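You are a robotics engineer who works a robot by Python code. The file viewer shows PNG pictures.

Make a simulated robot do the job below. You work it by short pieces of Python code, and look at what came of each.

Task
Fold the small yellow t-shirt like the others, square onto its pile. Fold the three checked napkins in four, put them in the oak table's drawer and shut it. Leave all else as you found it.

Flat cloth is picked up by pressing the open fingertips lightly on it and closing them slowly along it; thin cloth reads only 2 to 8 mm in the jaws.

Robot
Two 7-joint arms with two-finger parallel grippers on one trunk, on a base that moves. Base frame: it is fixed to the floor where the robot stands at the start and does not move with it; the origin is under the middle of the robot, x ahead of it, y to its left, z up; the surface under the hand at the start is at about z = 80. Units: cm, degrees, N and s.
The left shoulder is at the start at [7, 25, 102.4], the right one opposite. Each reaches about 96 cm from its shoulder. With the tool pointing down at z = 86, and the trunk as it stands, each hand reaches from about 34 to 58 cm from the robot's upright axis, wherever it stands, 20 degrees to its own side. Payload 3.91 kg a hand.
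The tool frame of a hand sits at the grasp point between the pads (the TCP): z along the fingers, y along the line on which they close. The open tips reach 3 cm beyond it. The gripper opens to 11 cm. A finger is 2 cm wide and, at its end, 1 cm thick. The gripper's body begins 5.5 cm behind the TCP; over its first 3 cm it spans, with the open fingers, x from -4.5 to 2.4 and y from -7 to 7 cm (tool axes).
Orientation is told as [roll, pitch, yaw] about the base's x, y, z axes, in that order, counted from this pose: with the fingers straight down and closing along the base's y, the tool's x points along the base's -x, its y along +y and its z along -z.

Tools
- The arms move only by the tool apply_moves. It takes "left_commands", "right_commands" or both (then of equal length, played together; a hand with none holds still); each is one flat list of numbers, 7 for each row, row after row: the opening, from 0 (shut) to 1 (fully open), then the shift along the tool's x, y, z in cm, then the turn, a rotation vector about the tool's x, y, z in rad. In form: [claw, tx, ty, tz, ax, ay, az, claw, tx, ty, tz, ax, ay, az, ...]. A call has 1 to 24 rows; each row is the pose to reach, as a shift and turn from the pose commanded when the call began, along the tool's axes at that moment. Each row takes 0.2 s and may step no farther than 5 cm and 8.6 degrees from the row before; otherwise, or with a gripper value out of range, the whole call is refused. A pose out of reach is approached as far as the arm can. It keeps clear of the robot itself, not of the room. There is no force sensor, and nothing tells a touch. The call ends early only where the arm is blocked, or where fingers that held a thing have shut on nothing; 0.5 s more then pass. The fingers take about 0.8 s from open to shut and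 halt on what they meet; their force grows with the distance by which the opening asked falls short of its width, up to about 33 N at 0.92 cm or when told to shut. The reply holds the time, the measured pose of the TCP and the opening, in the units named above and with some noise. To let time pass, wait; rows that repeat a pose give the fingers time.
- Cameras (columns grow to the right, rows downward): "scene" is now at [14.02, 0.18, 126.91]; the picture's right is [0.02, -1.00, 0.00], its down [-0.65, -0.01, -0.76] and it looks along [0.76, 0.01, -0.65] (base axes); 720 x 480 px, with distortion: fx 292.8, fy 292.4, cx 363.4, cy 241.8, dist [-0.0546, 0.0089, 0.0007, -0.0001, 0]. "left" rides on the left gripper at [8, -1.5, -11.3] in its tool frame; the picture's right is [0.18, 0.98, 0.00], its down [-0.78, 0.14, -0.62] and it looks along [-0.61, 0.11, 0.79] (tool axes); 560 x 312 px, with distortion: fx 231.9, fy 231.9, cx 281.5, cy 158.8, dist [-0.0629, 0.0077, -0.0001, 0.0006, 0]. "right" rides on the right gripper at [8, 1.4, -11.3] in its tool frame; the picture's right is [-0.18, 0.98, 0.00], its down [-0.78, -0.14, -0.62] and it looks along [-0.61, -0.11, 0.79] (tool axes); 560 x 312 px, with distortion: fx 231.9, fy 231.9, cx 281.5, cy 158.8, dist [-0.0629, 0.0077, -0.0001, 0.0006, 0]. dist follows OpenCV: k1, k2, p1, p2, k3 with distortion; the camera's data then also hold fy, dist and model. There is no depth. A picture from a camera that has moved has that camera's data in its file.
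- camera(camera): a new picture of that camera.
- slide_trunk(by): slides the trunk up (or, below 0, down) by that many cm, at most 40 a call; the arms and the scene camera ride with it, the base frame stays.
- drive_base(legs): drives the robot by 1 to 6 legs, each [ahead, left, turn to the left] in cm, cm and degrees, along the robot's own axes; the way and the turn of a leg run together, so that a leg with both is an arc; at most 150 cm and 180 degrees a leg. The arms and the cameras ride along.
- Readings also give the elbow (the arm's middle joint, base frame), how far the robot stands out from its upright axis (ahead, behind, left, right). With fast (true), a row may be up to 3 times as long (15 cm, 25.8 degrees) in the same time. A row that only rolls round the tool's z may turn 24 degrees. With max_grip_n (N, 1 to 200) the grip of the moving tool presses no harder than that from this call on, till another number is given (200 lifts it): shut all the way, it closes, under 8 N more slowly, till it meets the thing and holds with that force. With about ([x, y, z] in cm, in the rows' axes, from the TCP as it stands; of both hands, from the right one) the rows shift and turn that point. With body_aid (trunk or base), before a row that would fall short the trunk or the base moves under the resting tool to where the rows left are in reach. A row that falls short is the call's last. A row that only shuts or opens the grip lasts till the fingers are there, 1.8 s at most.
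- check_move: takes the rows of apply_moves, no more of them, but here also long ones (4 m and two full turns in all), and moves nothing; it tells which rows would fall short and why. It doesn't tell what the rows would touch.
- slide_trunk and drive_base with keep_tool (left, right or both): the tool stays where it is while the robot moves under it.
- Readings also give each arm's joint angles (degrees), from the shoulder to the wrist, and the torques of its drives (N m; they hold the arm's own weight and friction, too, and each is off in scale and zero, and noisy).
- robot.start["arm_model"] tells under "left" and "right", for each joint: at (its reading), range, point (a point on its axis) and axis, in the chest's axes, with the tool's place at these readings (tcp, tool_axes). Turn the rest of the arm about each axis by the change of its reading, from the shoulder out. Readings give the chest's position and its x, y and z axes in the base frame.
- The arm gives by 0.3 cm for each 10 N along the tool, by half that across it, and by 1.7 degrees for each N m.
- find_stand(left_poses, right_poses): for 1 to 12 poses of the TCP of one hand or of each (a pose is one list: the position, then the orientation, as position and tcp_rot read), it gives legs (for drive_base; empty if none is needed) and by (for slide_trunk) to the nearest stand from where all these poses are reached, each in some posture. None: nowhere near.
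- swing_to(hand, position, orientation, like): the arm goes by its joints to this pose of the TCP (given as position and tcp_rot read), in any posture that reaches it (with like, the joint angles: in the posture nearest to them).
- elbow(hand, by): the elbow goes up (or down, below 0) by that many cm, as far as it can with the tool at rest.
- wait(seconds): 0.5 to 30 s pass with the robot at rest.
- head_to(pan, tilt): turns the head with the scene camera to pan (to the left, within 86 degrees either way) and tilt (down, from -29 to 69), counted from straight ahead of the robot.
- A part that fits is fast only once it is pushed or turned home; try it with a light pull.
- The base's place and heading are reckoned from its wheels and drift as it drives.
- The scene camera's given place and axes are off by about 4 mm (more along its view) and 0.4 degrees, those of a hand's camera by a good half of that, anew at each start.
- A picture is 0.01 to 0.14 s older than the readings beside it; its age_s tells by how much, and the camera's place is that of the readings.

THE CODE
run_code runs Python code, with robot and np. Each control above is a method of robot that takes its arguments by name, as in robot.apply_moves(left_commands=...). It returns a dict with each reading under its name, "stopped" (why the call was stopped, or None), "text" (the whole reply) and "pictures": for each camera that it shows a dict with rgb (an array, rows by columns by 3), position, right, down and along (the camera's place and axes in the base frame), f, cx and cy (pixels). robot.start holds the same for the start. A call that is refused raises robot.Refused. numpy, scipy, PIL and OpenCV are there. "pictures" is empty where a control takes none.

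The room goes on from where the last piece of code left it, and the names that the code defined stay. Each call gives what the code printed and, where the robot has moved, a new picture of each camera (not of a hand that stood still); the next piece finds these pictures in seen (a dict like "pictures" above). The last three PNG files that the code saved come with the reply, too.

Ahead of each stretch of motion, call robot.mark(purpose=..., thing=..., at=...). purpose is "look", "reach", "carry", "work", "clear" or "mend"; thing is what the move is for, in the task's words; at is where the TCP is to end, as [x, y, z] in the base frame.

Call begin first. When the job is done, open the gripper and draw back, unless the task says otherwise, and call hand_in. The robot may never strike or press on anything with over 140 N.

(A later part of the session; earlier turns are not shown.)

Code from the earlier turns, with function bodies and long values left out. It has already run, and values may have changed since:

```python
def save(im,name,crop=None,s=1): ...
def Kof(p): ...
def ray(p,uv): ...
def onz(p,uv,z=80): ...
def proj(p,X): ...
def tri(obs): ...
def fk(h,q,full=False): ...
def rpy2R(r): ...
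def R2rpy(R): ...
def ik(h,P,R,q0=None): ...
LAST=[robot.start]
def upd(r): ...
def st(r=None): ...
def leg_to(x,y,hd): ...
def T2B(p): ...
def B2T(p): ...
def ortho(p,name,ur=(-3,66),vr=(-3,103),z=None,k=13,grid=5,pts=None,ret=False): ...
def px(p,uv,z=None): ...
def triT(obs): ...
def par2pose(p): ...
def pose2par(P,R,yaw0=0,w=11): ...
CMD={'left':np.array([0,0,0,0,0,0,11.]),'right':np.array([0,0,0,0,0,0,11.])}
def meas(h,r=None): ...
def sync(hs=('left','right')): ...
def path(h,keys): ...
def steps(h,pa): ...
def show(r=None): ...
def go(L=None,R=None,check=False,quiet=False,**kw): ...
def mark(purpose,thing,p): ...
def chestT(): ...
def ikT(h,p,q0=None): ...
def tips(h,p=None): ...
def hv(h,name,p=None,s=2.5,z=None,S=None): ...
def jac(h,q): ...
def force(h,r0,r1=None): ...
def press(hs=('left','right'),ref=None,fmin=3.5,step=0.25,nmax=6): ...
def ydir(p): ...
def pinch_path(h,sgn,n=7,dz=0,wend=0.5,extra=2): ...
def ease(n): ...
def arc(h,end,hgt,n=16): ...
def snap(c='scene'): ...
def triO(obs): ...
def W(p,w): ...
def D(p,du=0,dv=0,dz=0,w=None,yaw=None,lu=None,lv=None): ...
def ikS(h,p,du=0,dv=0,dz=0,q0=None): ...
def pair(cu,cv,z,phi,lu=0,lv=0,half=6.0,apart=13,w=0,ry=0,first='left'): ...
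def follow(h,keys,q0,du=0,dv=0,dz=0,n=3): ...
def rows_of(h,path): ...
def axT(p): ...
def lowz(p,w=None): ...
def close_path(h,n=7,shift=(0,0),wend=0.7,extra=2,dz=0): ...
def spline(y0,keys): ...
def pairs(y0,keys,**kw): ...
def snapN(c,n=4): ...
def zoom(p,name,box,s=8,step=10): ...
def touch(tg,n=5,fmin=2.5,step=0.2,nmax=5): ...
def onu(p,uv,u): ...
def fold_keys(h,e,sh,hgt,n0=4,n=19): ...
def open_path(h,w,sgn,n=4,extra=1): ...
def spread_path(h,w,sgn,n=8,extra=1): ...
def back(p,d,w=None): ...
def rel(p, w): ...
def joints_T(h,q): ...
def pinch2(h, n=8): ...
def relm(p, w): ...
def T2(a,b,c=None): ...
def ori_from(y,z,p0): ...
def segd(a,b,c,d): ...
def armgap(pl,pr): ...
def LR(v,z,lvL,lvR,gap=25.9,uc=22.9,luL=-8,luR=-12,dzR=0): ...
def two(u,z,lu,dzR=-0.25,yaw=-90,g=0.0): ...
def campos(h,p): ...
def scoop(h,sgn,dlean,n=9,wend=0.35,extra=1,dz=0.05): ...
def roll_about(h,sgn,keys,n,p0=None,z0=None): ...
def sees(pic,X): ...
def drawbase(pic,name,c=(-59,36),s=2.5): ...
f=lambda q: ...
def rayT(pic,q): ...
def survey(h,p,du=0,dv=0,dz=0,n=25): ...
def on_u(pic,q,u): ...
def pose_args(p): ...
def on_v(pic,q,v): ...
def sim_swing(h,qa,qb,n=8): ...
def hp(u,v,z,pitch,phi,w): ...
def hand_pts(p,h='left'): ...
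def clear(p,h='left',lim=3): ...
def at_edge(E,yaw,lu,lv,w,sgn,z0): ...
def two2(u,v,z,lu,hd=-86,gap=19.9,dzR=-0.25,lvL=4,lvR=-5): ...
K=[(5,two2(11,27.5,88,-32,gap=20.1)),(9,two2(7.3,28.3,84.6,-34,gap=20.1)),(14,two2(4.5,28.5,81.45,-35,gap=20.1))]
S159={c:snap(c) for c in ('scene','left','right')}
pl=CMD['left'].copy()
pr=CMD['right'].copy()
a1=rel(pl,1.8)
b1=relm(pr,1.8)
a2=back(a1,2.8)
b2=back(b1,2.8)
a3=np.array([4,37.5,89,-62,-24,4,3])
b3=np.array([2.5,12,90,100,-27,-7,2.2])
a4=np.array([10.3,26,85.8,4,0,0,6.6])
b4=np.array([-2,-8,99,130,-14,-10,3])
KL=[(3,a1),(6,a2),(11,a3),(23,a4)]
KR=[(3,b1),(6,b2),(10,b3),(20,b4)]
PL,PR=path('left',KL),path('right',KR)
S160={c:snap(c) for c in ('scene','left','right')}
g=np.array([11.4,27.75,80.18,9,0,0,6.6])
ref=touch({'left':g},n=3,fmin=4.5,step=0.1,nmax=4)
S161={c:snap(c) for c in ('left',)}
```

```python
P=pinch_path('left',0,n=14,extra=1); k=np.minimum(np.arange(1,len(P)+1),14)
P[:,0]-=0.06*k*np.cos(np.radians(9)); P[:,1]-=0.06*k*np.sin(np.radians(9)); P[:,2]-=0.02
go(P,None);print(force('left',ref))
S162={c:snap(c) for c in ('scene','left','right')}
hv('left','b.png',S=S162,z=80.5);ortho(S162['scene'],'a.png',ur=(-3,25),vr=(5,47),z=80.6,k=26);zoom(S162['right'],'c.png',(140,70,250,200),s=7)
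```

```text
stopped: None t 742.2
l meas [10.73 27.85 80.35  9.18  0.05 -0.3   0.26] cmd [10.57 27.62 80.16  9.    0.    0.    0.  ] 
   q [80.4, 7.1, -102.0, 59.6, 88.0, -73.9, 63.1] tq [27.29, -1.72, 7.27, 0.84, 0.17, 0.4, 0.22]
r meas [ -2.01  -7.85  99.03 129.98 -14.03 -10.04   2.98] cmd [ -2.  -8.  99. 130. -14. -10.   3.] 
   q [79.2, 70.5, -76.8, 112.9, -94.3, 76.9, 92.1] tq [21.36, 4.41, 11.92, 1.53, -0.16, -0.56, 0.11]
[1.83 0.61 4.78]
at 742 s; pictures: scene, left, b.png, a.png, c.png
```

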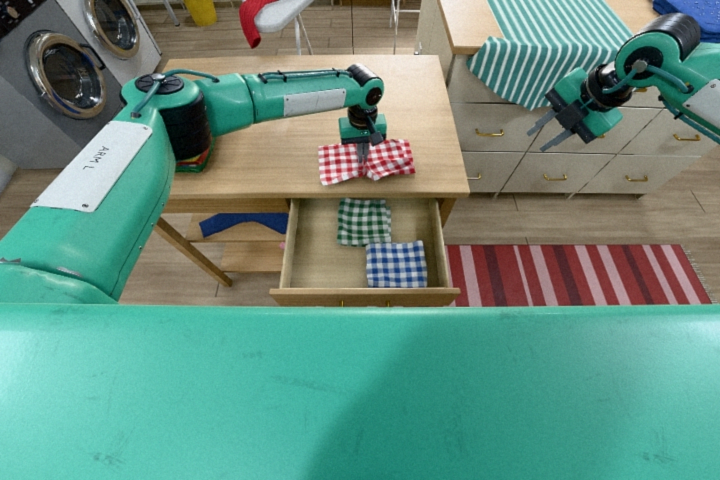

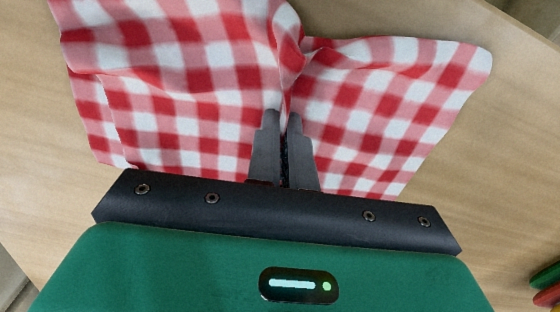

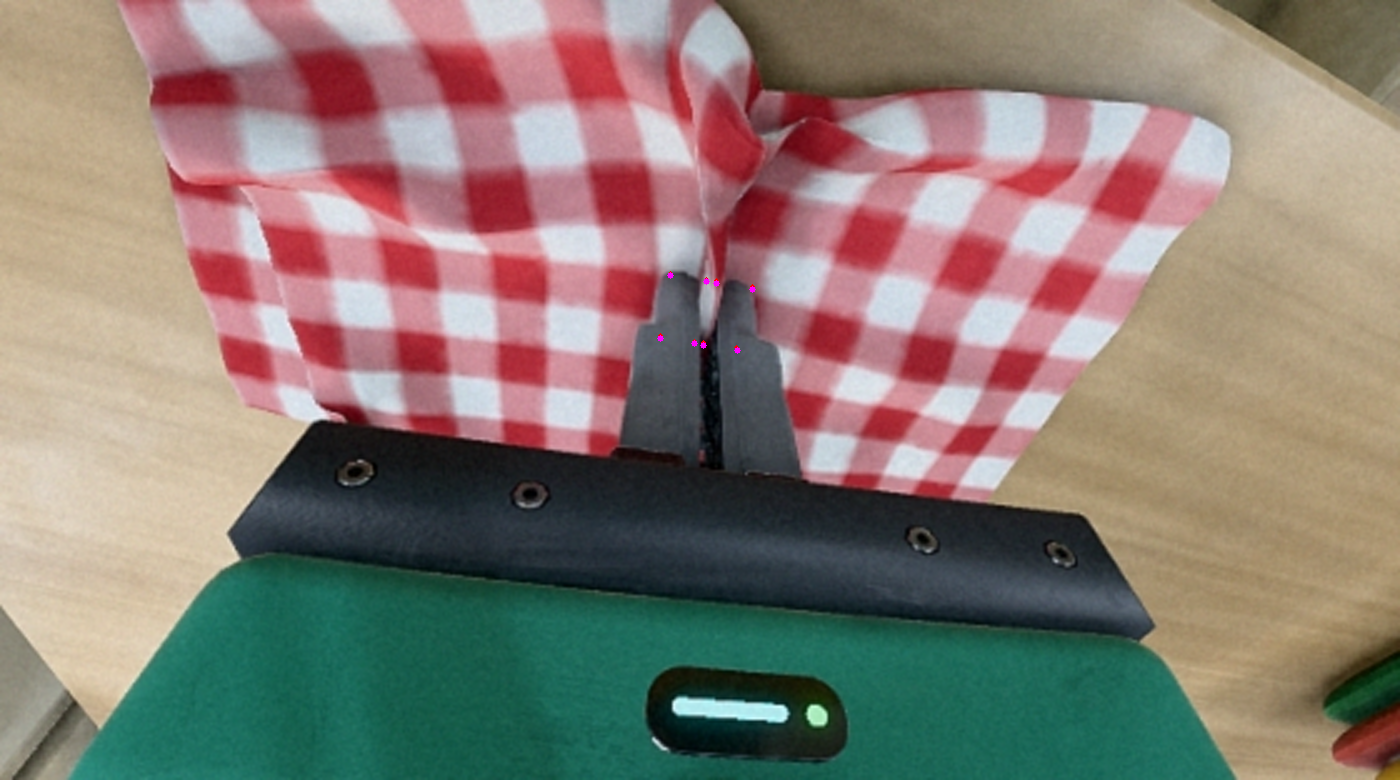

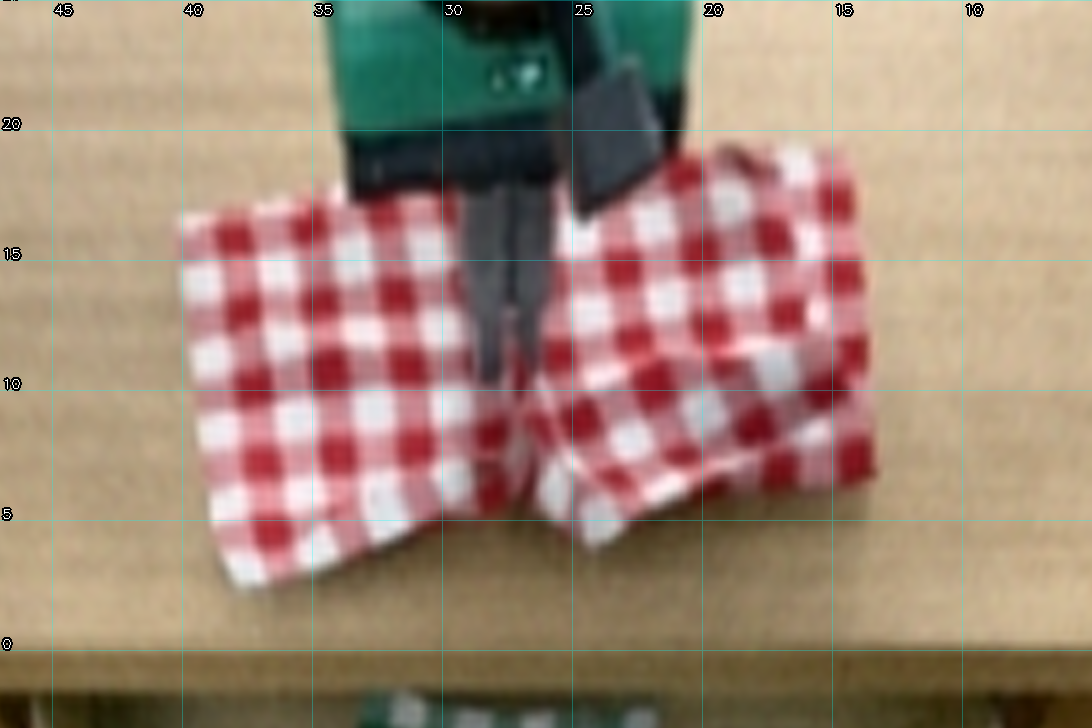

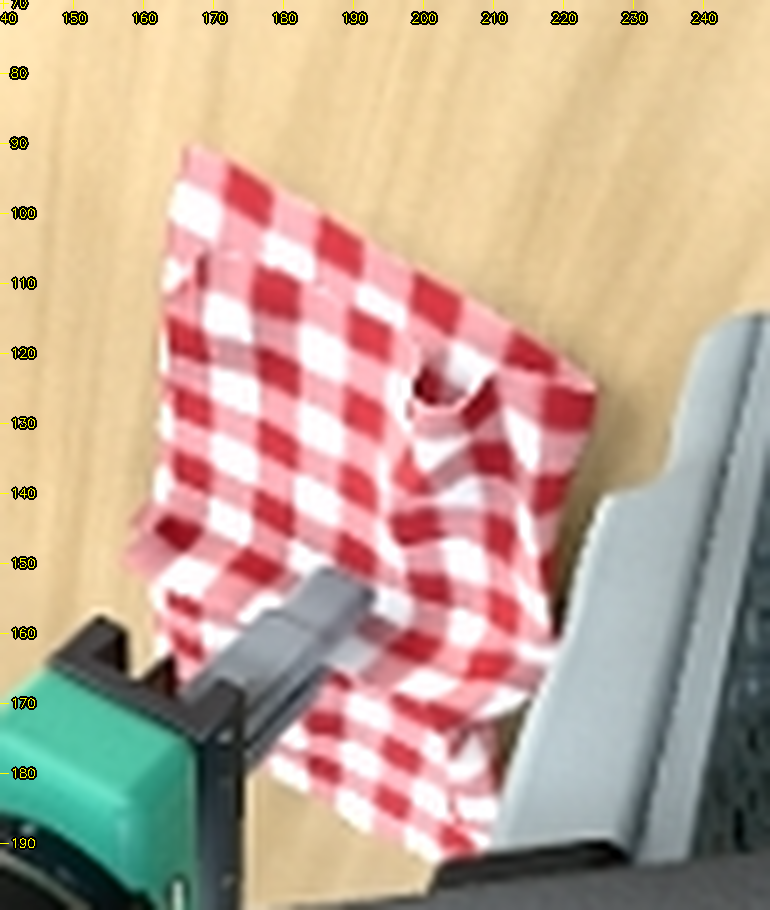

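```python
KL=[(7,[10.3,27.3,87.5,8,0,0,0]),(13,[8,26,95,5,0,0,0]),(20,[-4,22,96,2,-1,0,0])]
go(KL,None,check=True)
mark('carry','red checked napkin',[-16.6,41,70.4,0,-2,21,0])
go(KL,None)
S163={c:snap(c) for c in ('scene','left','right')}
hv('left','b.png',S=S163,z=68.4);zoom(S163['scene'],'a.png',(340,110,440,220),s=9);hv('right','c.png',S=S163)
```

```text
{'left': array([2.5, 0.6])} every row is in reach
stopped: None t 746.5
l meas [-3.86 22.17 96.02  2.08 -0.9  -0.03  0.26] cmd [-4. 22. 96.  2. -1.  0.  0.] 
   q [94.0, 11.4, -97.3, 93.5, 92.5, -83.1, 83.8] tq [25.57, -1.63, 11.04, -1.05, -0.02, 0.3, 0.08]
r meas [ -1.99  -7.86  99.02 129.98 -14.03 -10.04   2.98] cmd [ -2.  -8.  99. 130. -14. -10.   3.] 
   q [80.7, 70.6, -78.4, 112.9, -93.9, 76.6, 92.1] tq [22.31, 3.11, 11.48, 1.02, -0.16, -0.45, 0.2]
at 747 s; pictures: scene, left, b.png, a.png, c.png
```

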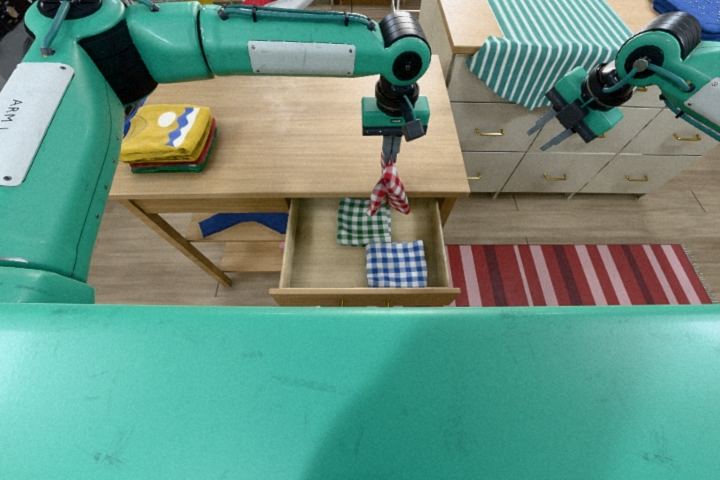

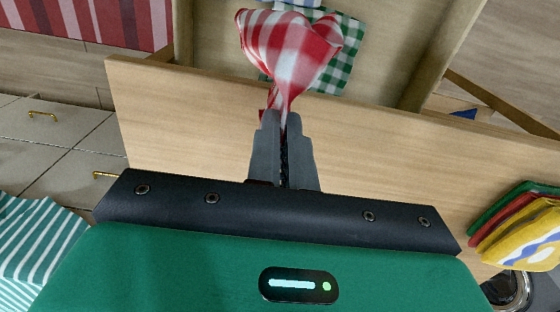

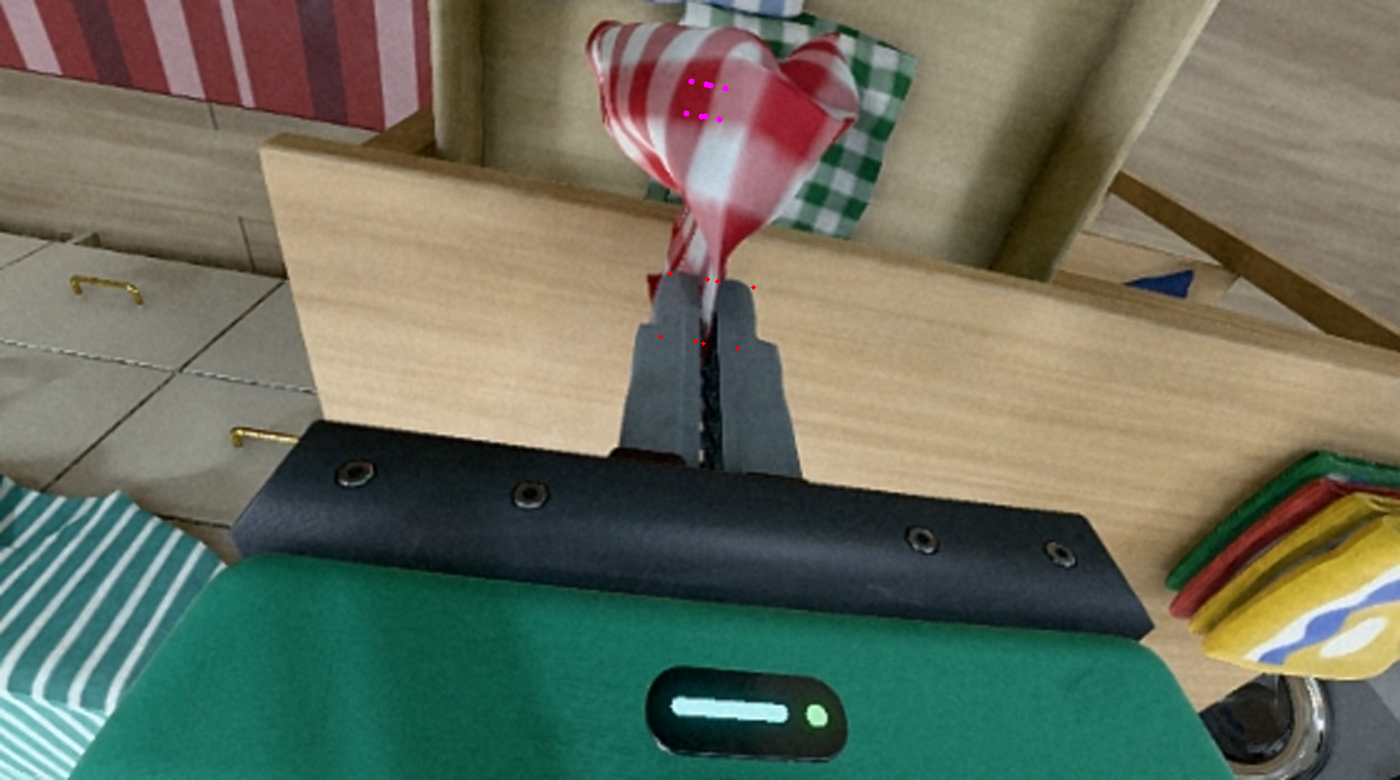

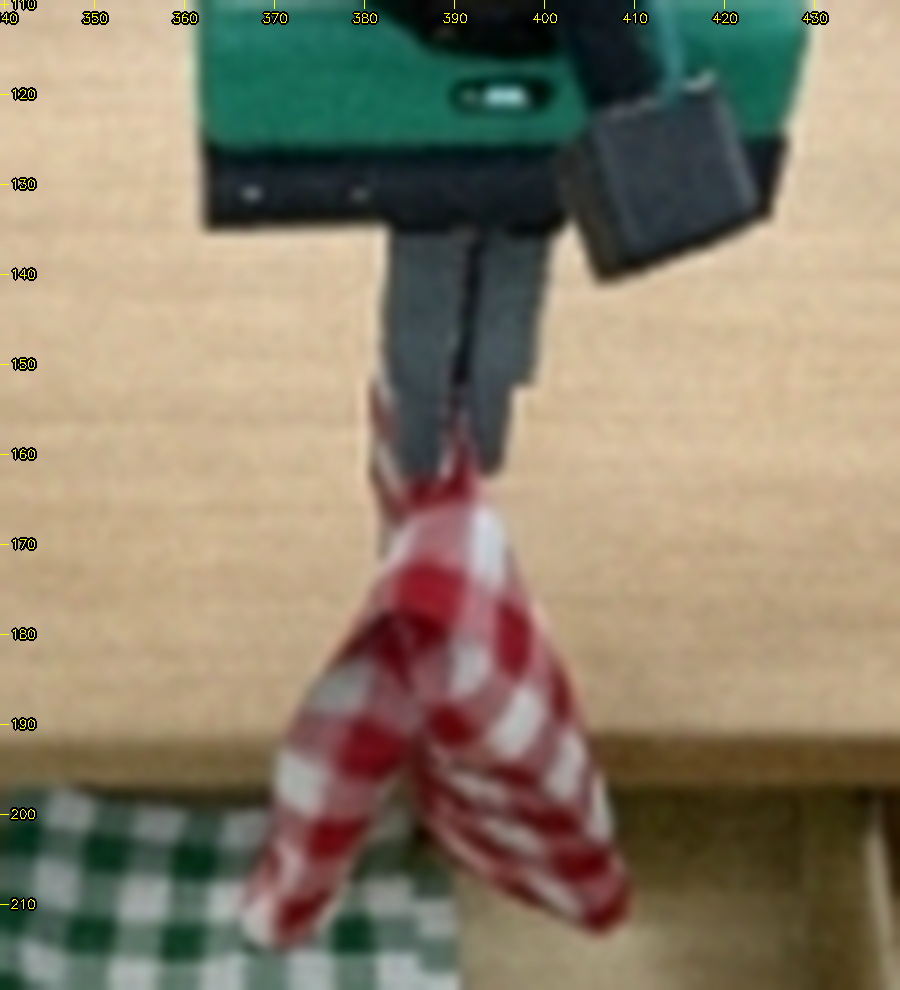

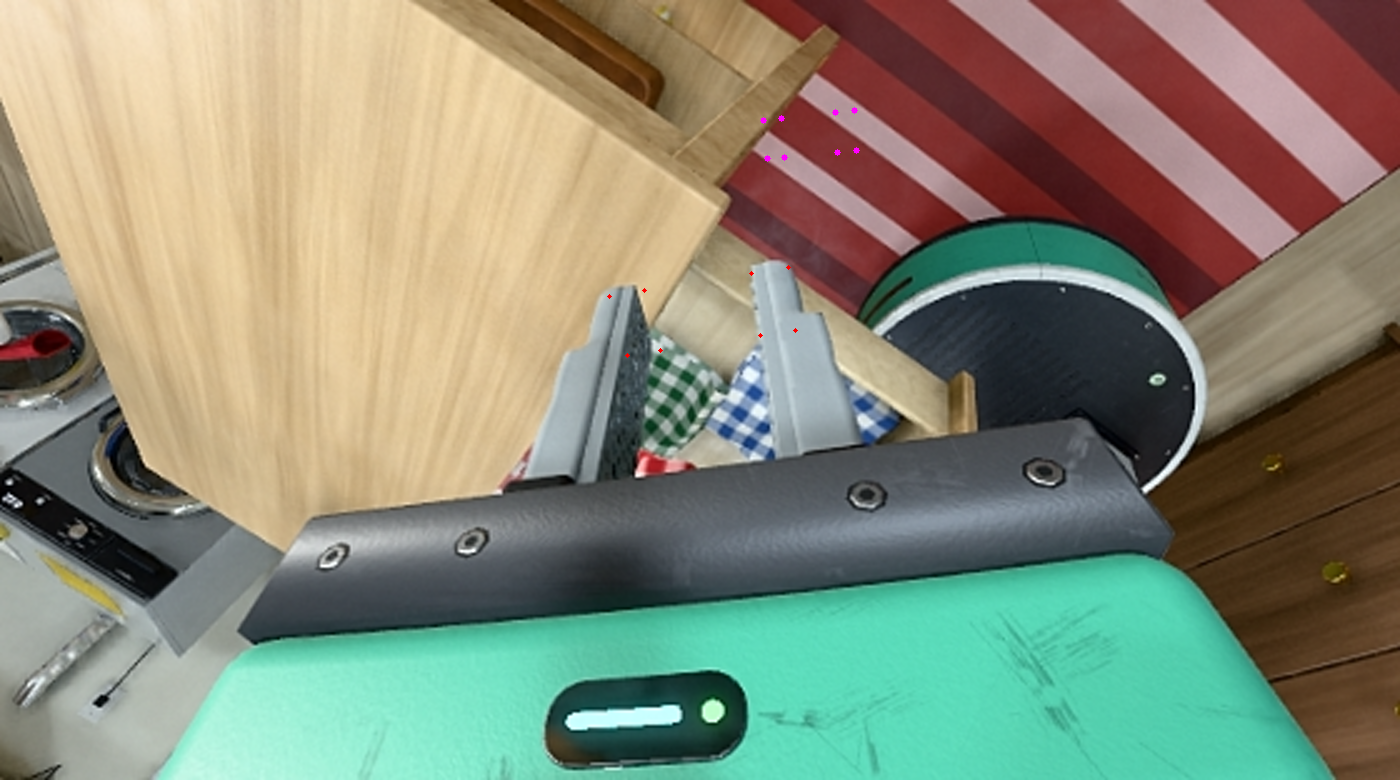

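```python
S=S163
print(triT([(S['scene'],(370,214)),(S['left'],f((836,34)))]),triT([(S['scene'],(406,213)),(S['left'],f((605,22)))]),triT([(S['scene'],(383,177.5)),(S['left'],f((780,65)))]))
print(triT([(S['scene'],(383,177.5)),(S['left'],f((853,122)))]))
KL=[(6,[-13.5,17,92,1,-2,0,0]),(12,[-16.4,14,84.3,0,-2,1,0]),(16,[-16.5,18,82.1,0,-2,5,0]),(21,[-16.5,25,80.4,0,-2,13,0])]
K2=[(5,[-16.5,31.5,77.3,0,-2,20,0]),(10,[-16.5,37,73.3,0,-2,24,0]),(16,[-16.5,40.8,70.3,0,-2,21,0])]
print([clear(p,lim=2) for p in path('left',KL)]);go(KL,None,check=True)
for k in K2: print(ikT('left',np.array(k[1],float)),clear(k[1],lim=2.5))
```

```text
(array([-10.46,  25.64,  86.07]), array([0.11, 0.11])) (array([-8.86, 17.21, 84.12]), array([0.11, 0.11])) (array([-10.26,  22.84,  97.93]), array([0.71, 0.71]))
(array([-9.95, 23.65, 98.07]), array([0.18, 0.18]))
[{}, {}, {}, {}, {}, {}, {}, {}, {}, {}, {}, {}, {}, {}, {}, {}, {}, {}, {}, {}, {}]
{'left': array([2.6, 2.1])} every row is in reach
(array([  71.,   37., -105.,  119.,   61.,  -55.,   89.]), 0.0) {}
(array([  67.,   46., -107.,  118.,   61.,  -45.,   79.]), 0.0) {}
(array([  66.,   48., -110.,  115.,   60.,  -44.,   76.]), 0.0) {'body-lwall': 1.4, 'fing-lwall': 1.9, 'fing-floor': 1.4}
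at 747 s; pictures: scene
```

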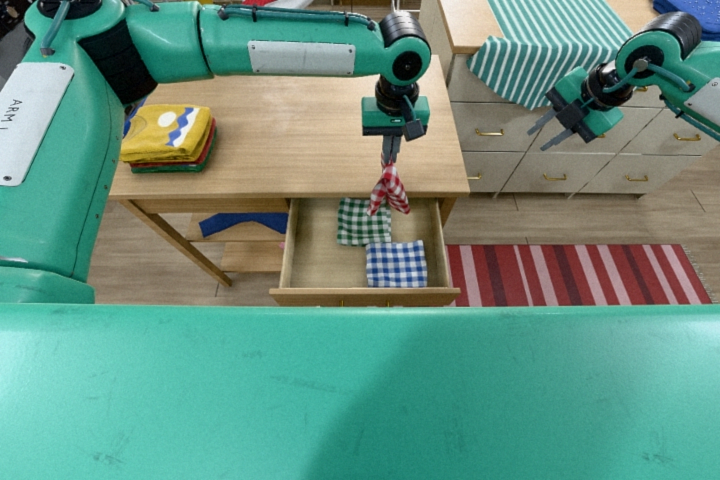

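```python
KL=[(5,[-13,17.5,92,1,-2,0,0]),(11,[-16,14,84,0,-2,1,0]),(14,[-16.1,16.5,81.2,0,-2,4,0]),(17,[-16.1,21,79.3,0,-2,9,0]),(23,[-16.1,30,77.4,0,-2,18,0])]
go(KL,None,check=True)
go(KL,None)
S164={c:snap(c) for c in ('scene','left','right')}
hv('left','b.png',S=S164,z=68.4);zoom(S164['scene'],'a.png',(290,190,450,305),s=7);zoom(S164['right'],'c.png',(230,110,380,200),s=7)
```

```text
{'left': array([2.9, 2. ])} every row is in reach
stopped: None t 752.4
l meas [-16.09  30.17  77.36   0.1   -1.86  17.69   0.26] cmd [-16.1  30.   77.4   0.   -2.   18.    0. ] 
   q [78.9, 30.8, -113.8, 117.6, 62.8, -51.7, 95.2] tq [22.16, -0.88, 9.14, 2.8, -0.13, 0.57, 0.09]
r meas [ -1.99  -7.87  99.01 129.98 -14.03 -10.04   2.98] cmd [ -2.  -8.  99. 130. -14. -10.   3.] 
   q [80.7, 70.6, -78.4, 112.8, -93.8, 76.5, 92.0] tq [22.02, 3.47, 11.68, 1.55, -0.12, -0.45, 0.22]
at 753 s; pictures: scene, left, b.png, a.png, c.png
```

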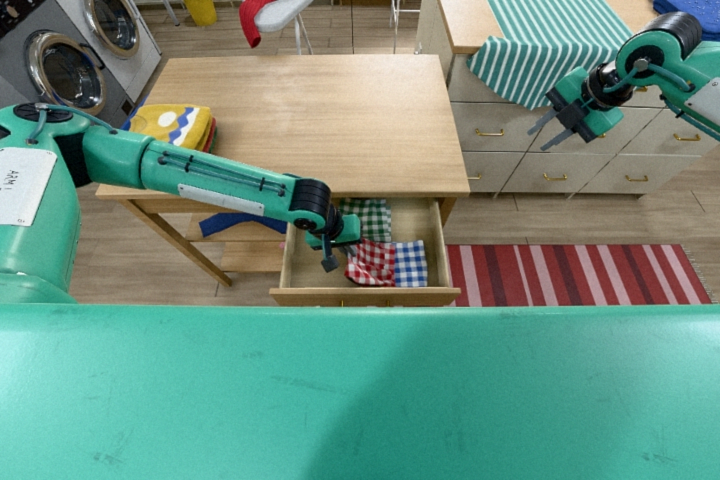

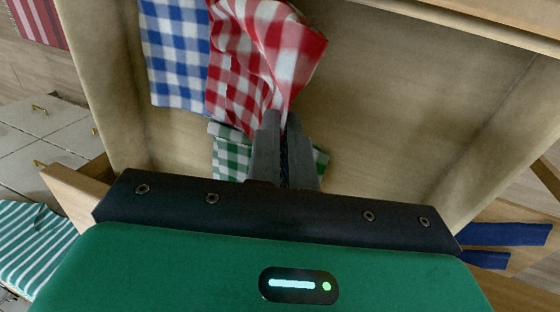

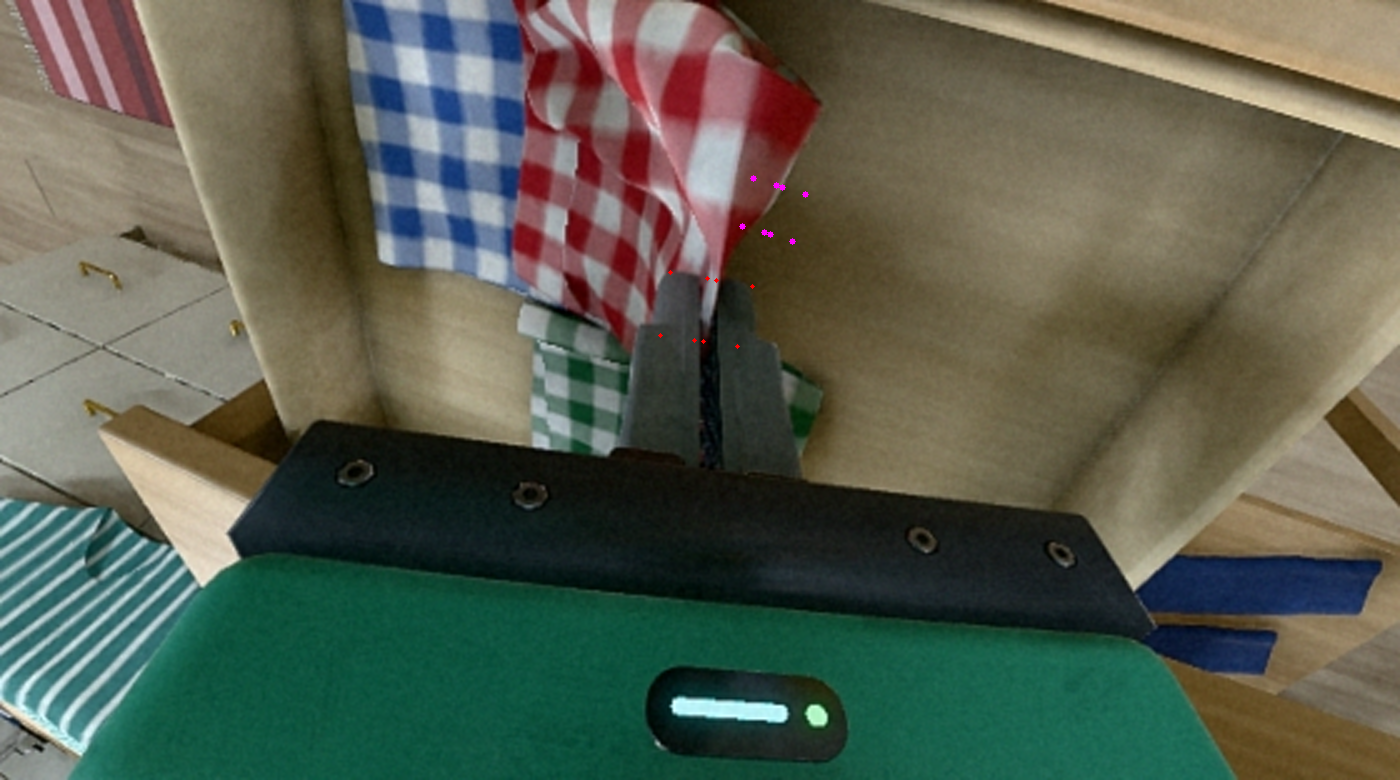

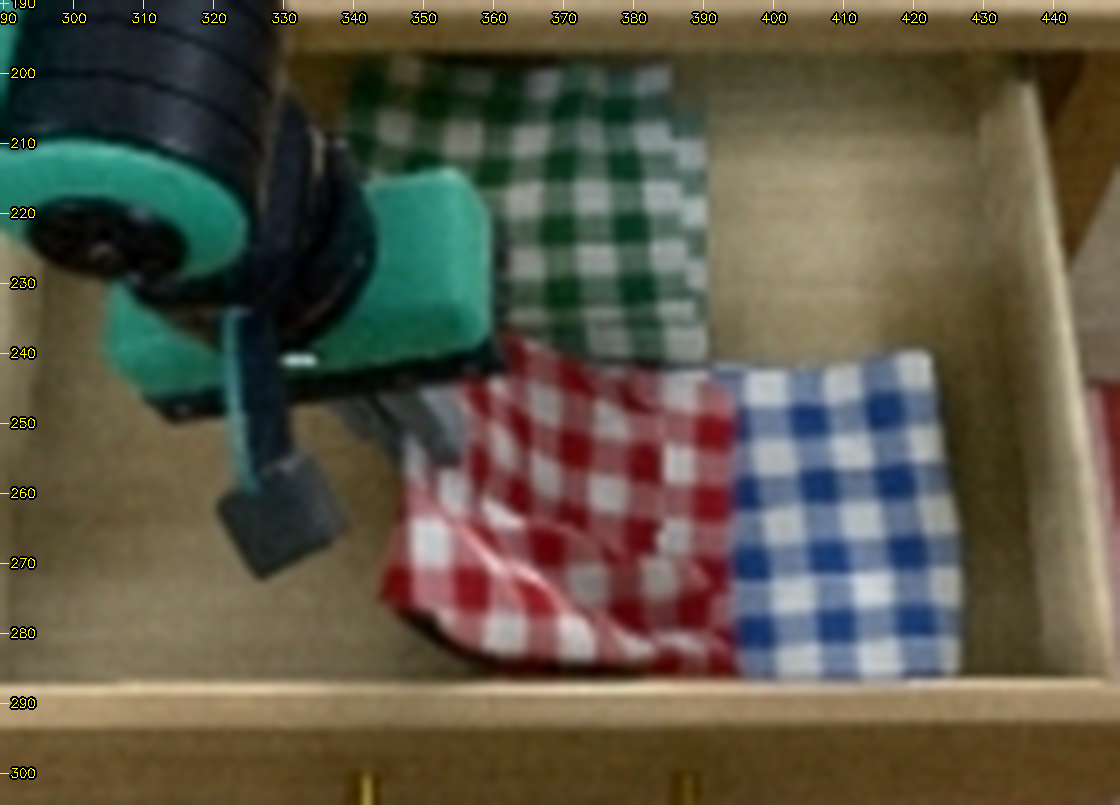

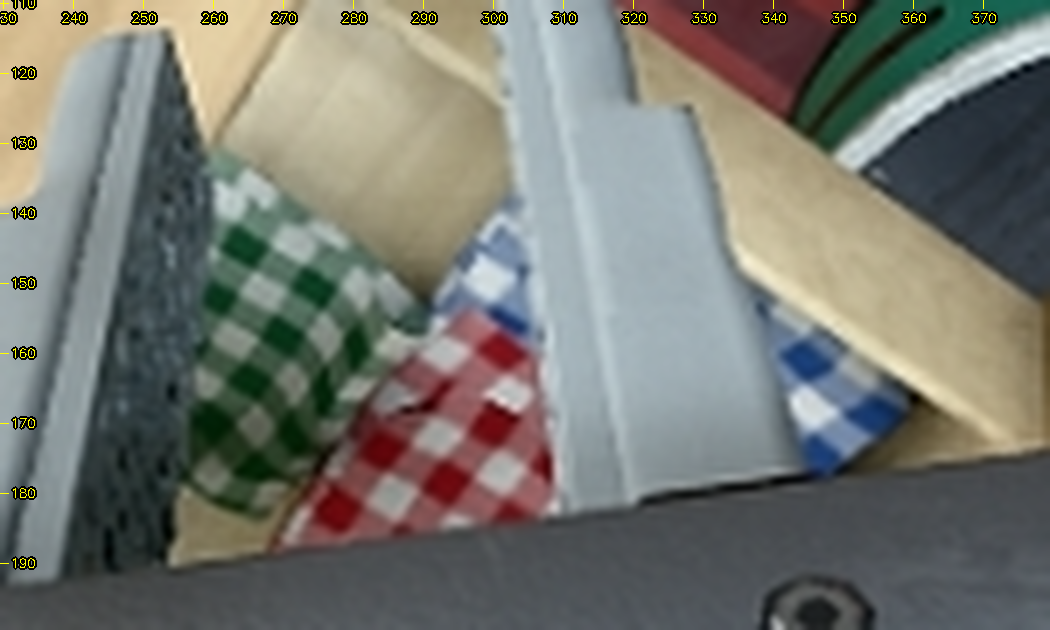

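```python
KL=[(5,[-16.1,36.3,74.3,0,-2,23,0]),(12,[-16.1,41,70.3,0,-2,21,0])]
print([clear(p,lim=1.5) for p in path('left',KL)]);go(KL,None,check=True)
go(KL,None)
S165={c:snap(c) for c in ('scene','left','right')}
hv('left','b.png',S=S165,z=68.4);zoom(S165['scene'],'a.png',(270,190,440,305),s=7)
```

```text
[{}, {}, {}, {}, {}, {}, {}, {}, {}, {}, {'fing-floor': 1.5}, {'fing-floor': 1.4}]
{'left': array([1.9, 1.5])} every row is in reach
stopped: None t 755.7
l meas [-16.04  41.25  70.28  -0.09  -2.01  20.99   0.26] cmd [-16.1  41.   70.3   0.   -2.   21.    0. ] 
   q [73.5, 45.6, -119.6, 114.5, 60.2, -38.3, 79.6] tq [19.06, 0.63, 7.75, 3.03, -0.18, 0.74, 0.07]
r meas [ -1.98  -7.83  99.03 129.99 -14.09  -9.96   2.98] cmd [ -2.  -8.  99. 130. -14. -10.   3.] 
   q [80.7, 70.6, -78.4, 112.8, -93.9, 76.5, 92.0] tq [21.44, 2.94, 11.79, 1.33, -0.14, -0.56, 0.22]
at 756 s; pictures: scene, left, b.png, a.png
```

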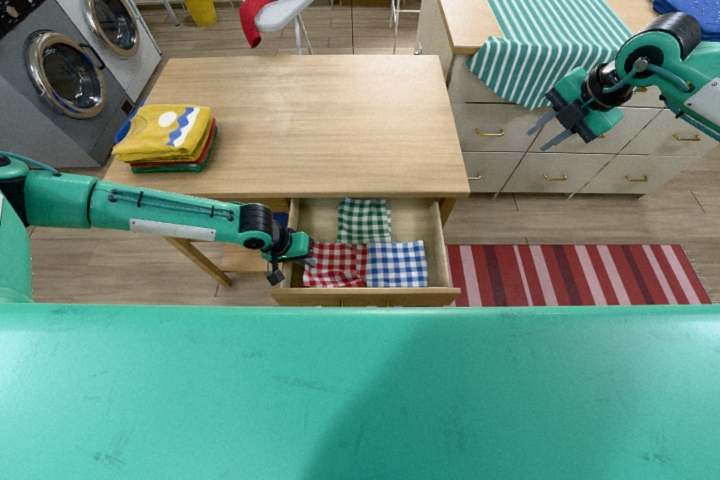

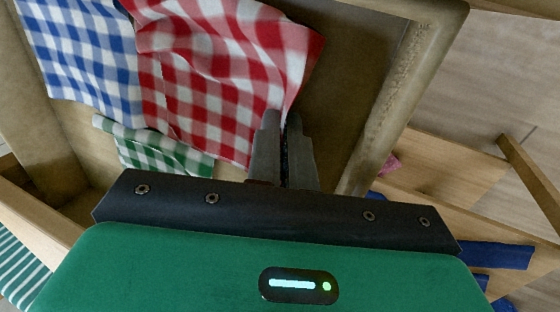

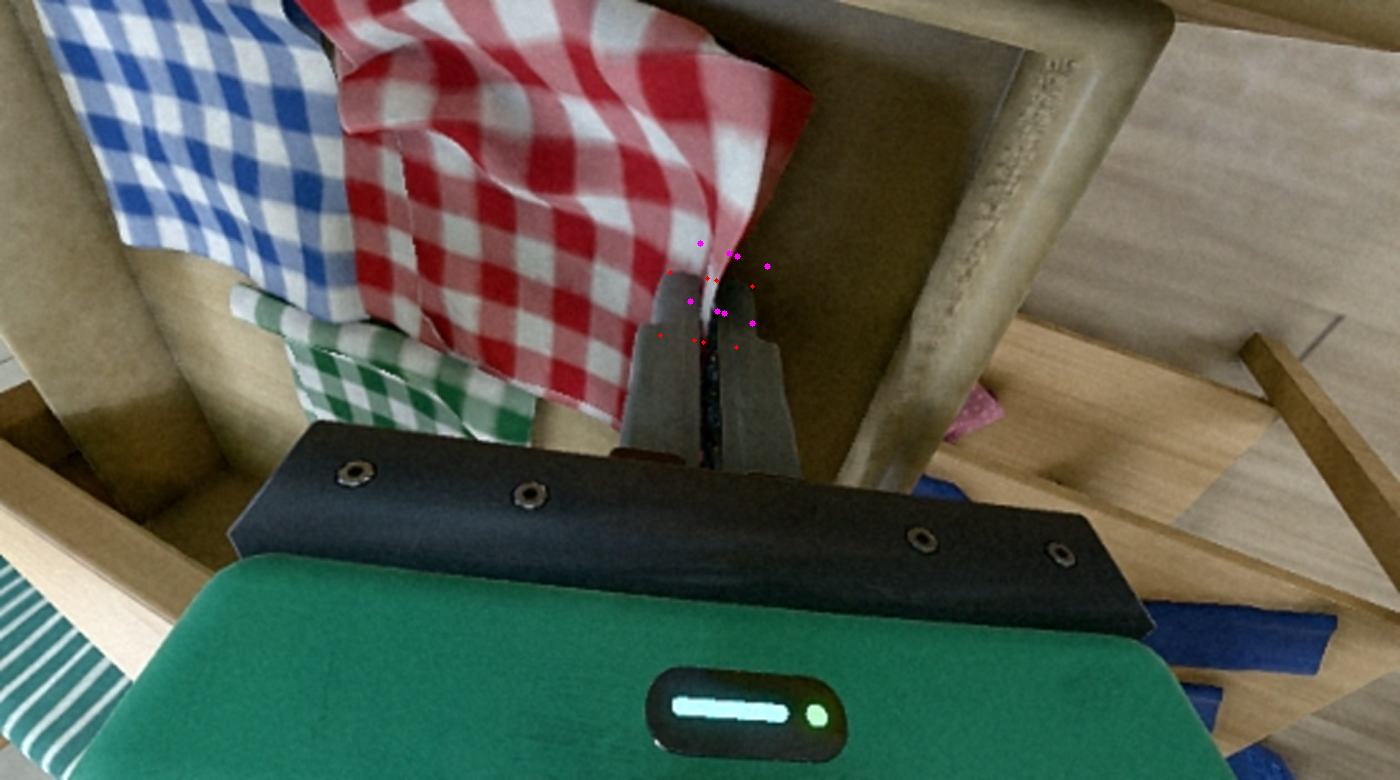

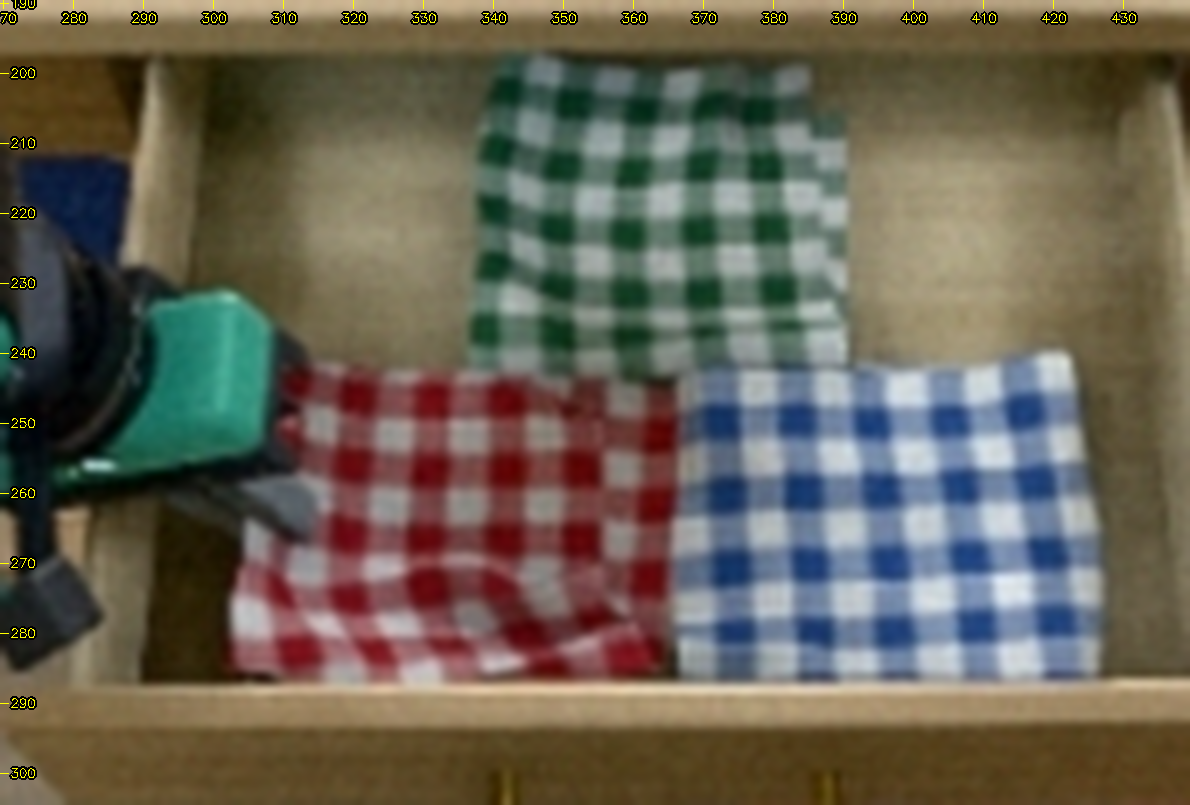

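```python
a1=np.array([-16.1,41.35,70.2,0,-2,14,1.4]);a2=np.array([-16.2,42.2,74.2,0,-2,11,1.4]);a3=np.array([-15,38.5,79.5,0,-4,4,1.4])
KL=[(3,a1),(8,a2),(13,a3)]
print([clear(p,lim=1.3) for p in path('left',KL)])
mark('clear','red checked napkin',a3)
go(KL,None)
S166={c:snap(c) for c in ('scene','left','right')}
zoom(S166['scene'],'a.png',(270,190,440,305),s=7);hv('left','b.png',S=S166,z=68.4);ortho(S166['left'],'o.png',ur=(-26,2),vr=(16,50),z=69.5,k=30,grid=2)
```

```text
[{}, {'fing-floor': 1.3}, {'fing-floor': 1.3}, {'fing-lwall': 1.3}, {}, {}, {}, {}, {}, {}, {}, {}, {}]
stopped: None t 759.2
l meas [-14.95  38.61  79.45   0.06  -3.71   3.79   1.34] cmd [-15.   38.5  79.5   0.   -4.    4.    1.4] 
   q [85.5, 35.2, -116.9, 121.4, 65.8, -63.6, 92.9] tq [20.59, -0.43, 8.13, 2.51, -0.18, 0.53, 0.02]
r meas [ -1.99  -7.87  99.01 129.98 -14.03 -10.04   2.98] cmd [ -2.  -8.  99. 130. -14. -10.   3.] 
   q [80.6, 70.6, -78.4, 112.8, -93.9, 76.4, 92.0] tq [21.43, 4.15, 11.77, 0.66, -0.12, -0.47, 0.18]
at 759 s; pictures: scene, left, a.png, b.png, o.png
```

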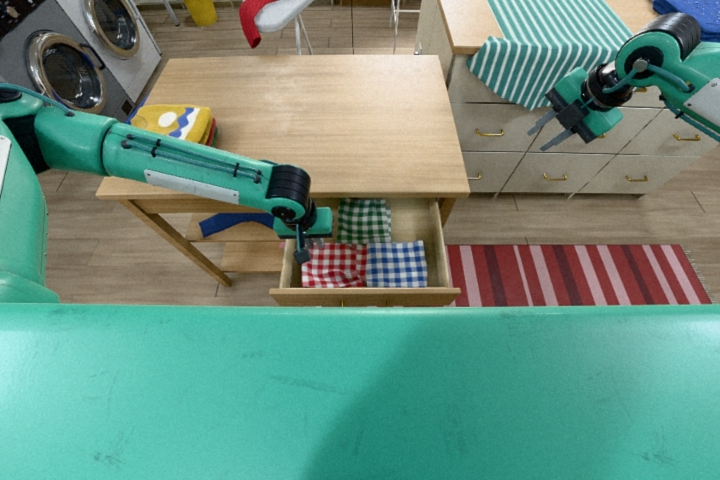

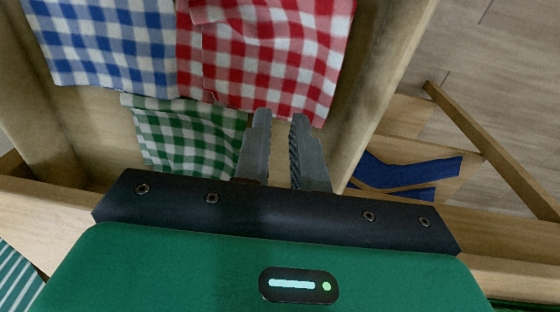

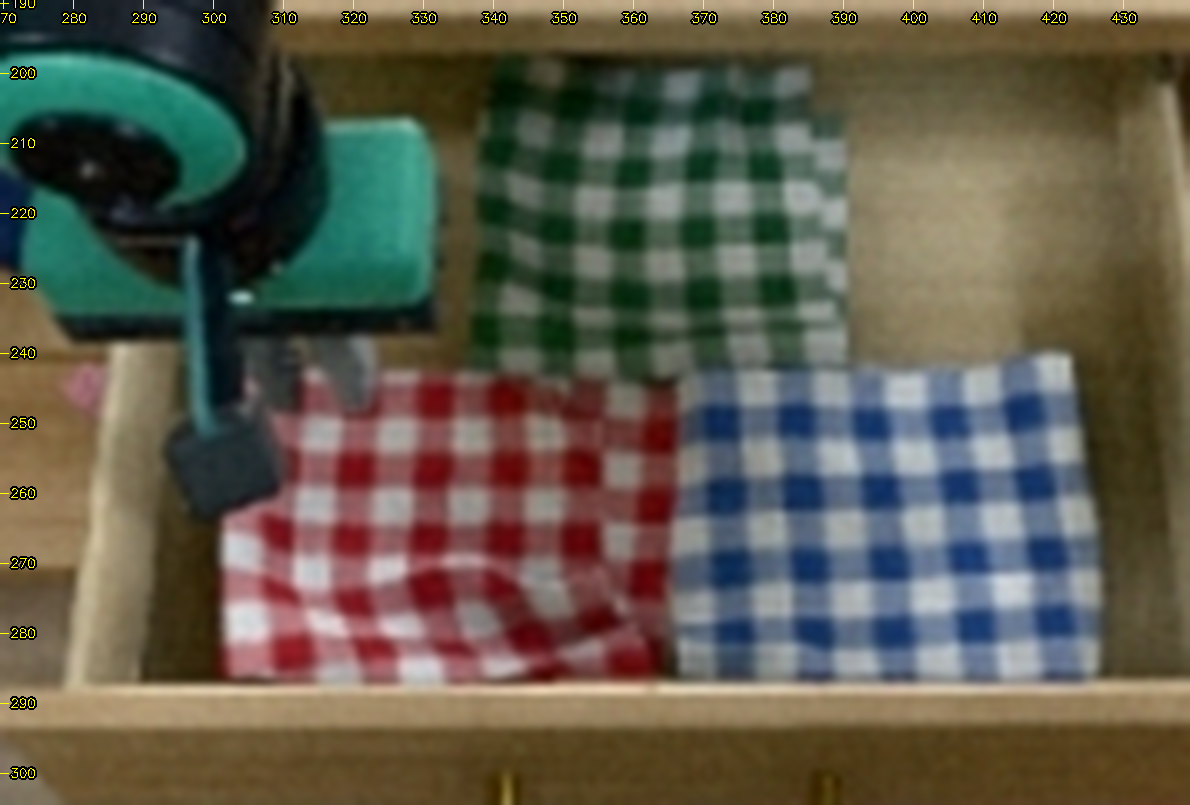

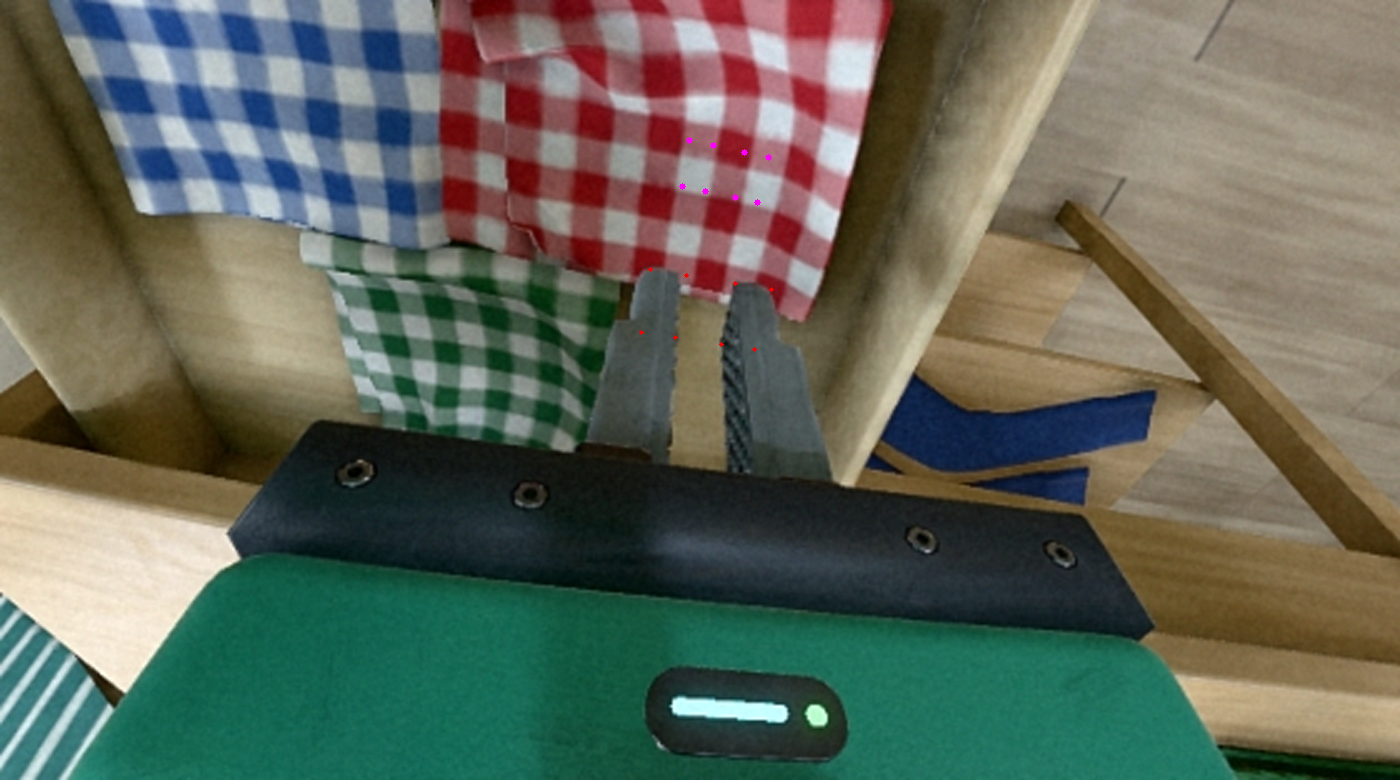

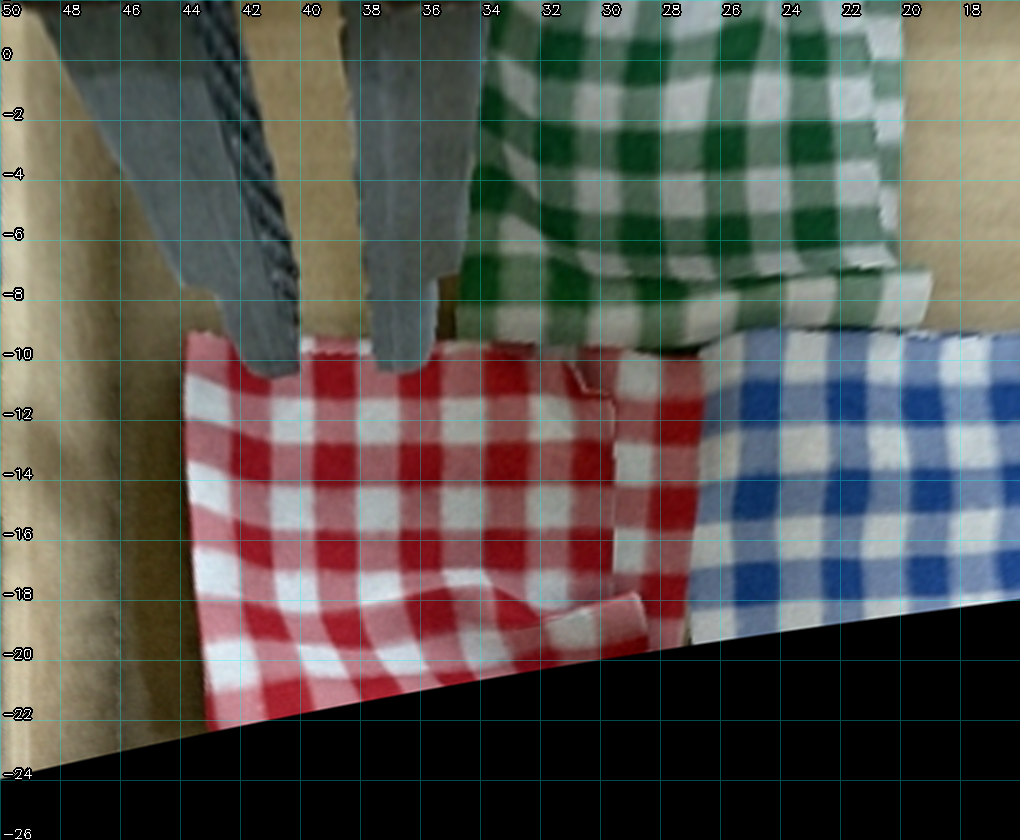

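```python
S=S166
zoom(S['scene'],'a.png',(295,238,372,292),s=15,step=5)
zoom(S165['left'],'b.png',(110,0,330,150),s=5.5 if False else 5,step=10)
zoom(S['left'],'c.png',(165,0,365,135),s=6,step=10)
```

```text
at 759 s; pictures: a.png, b.png, c.png
```

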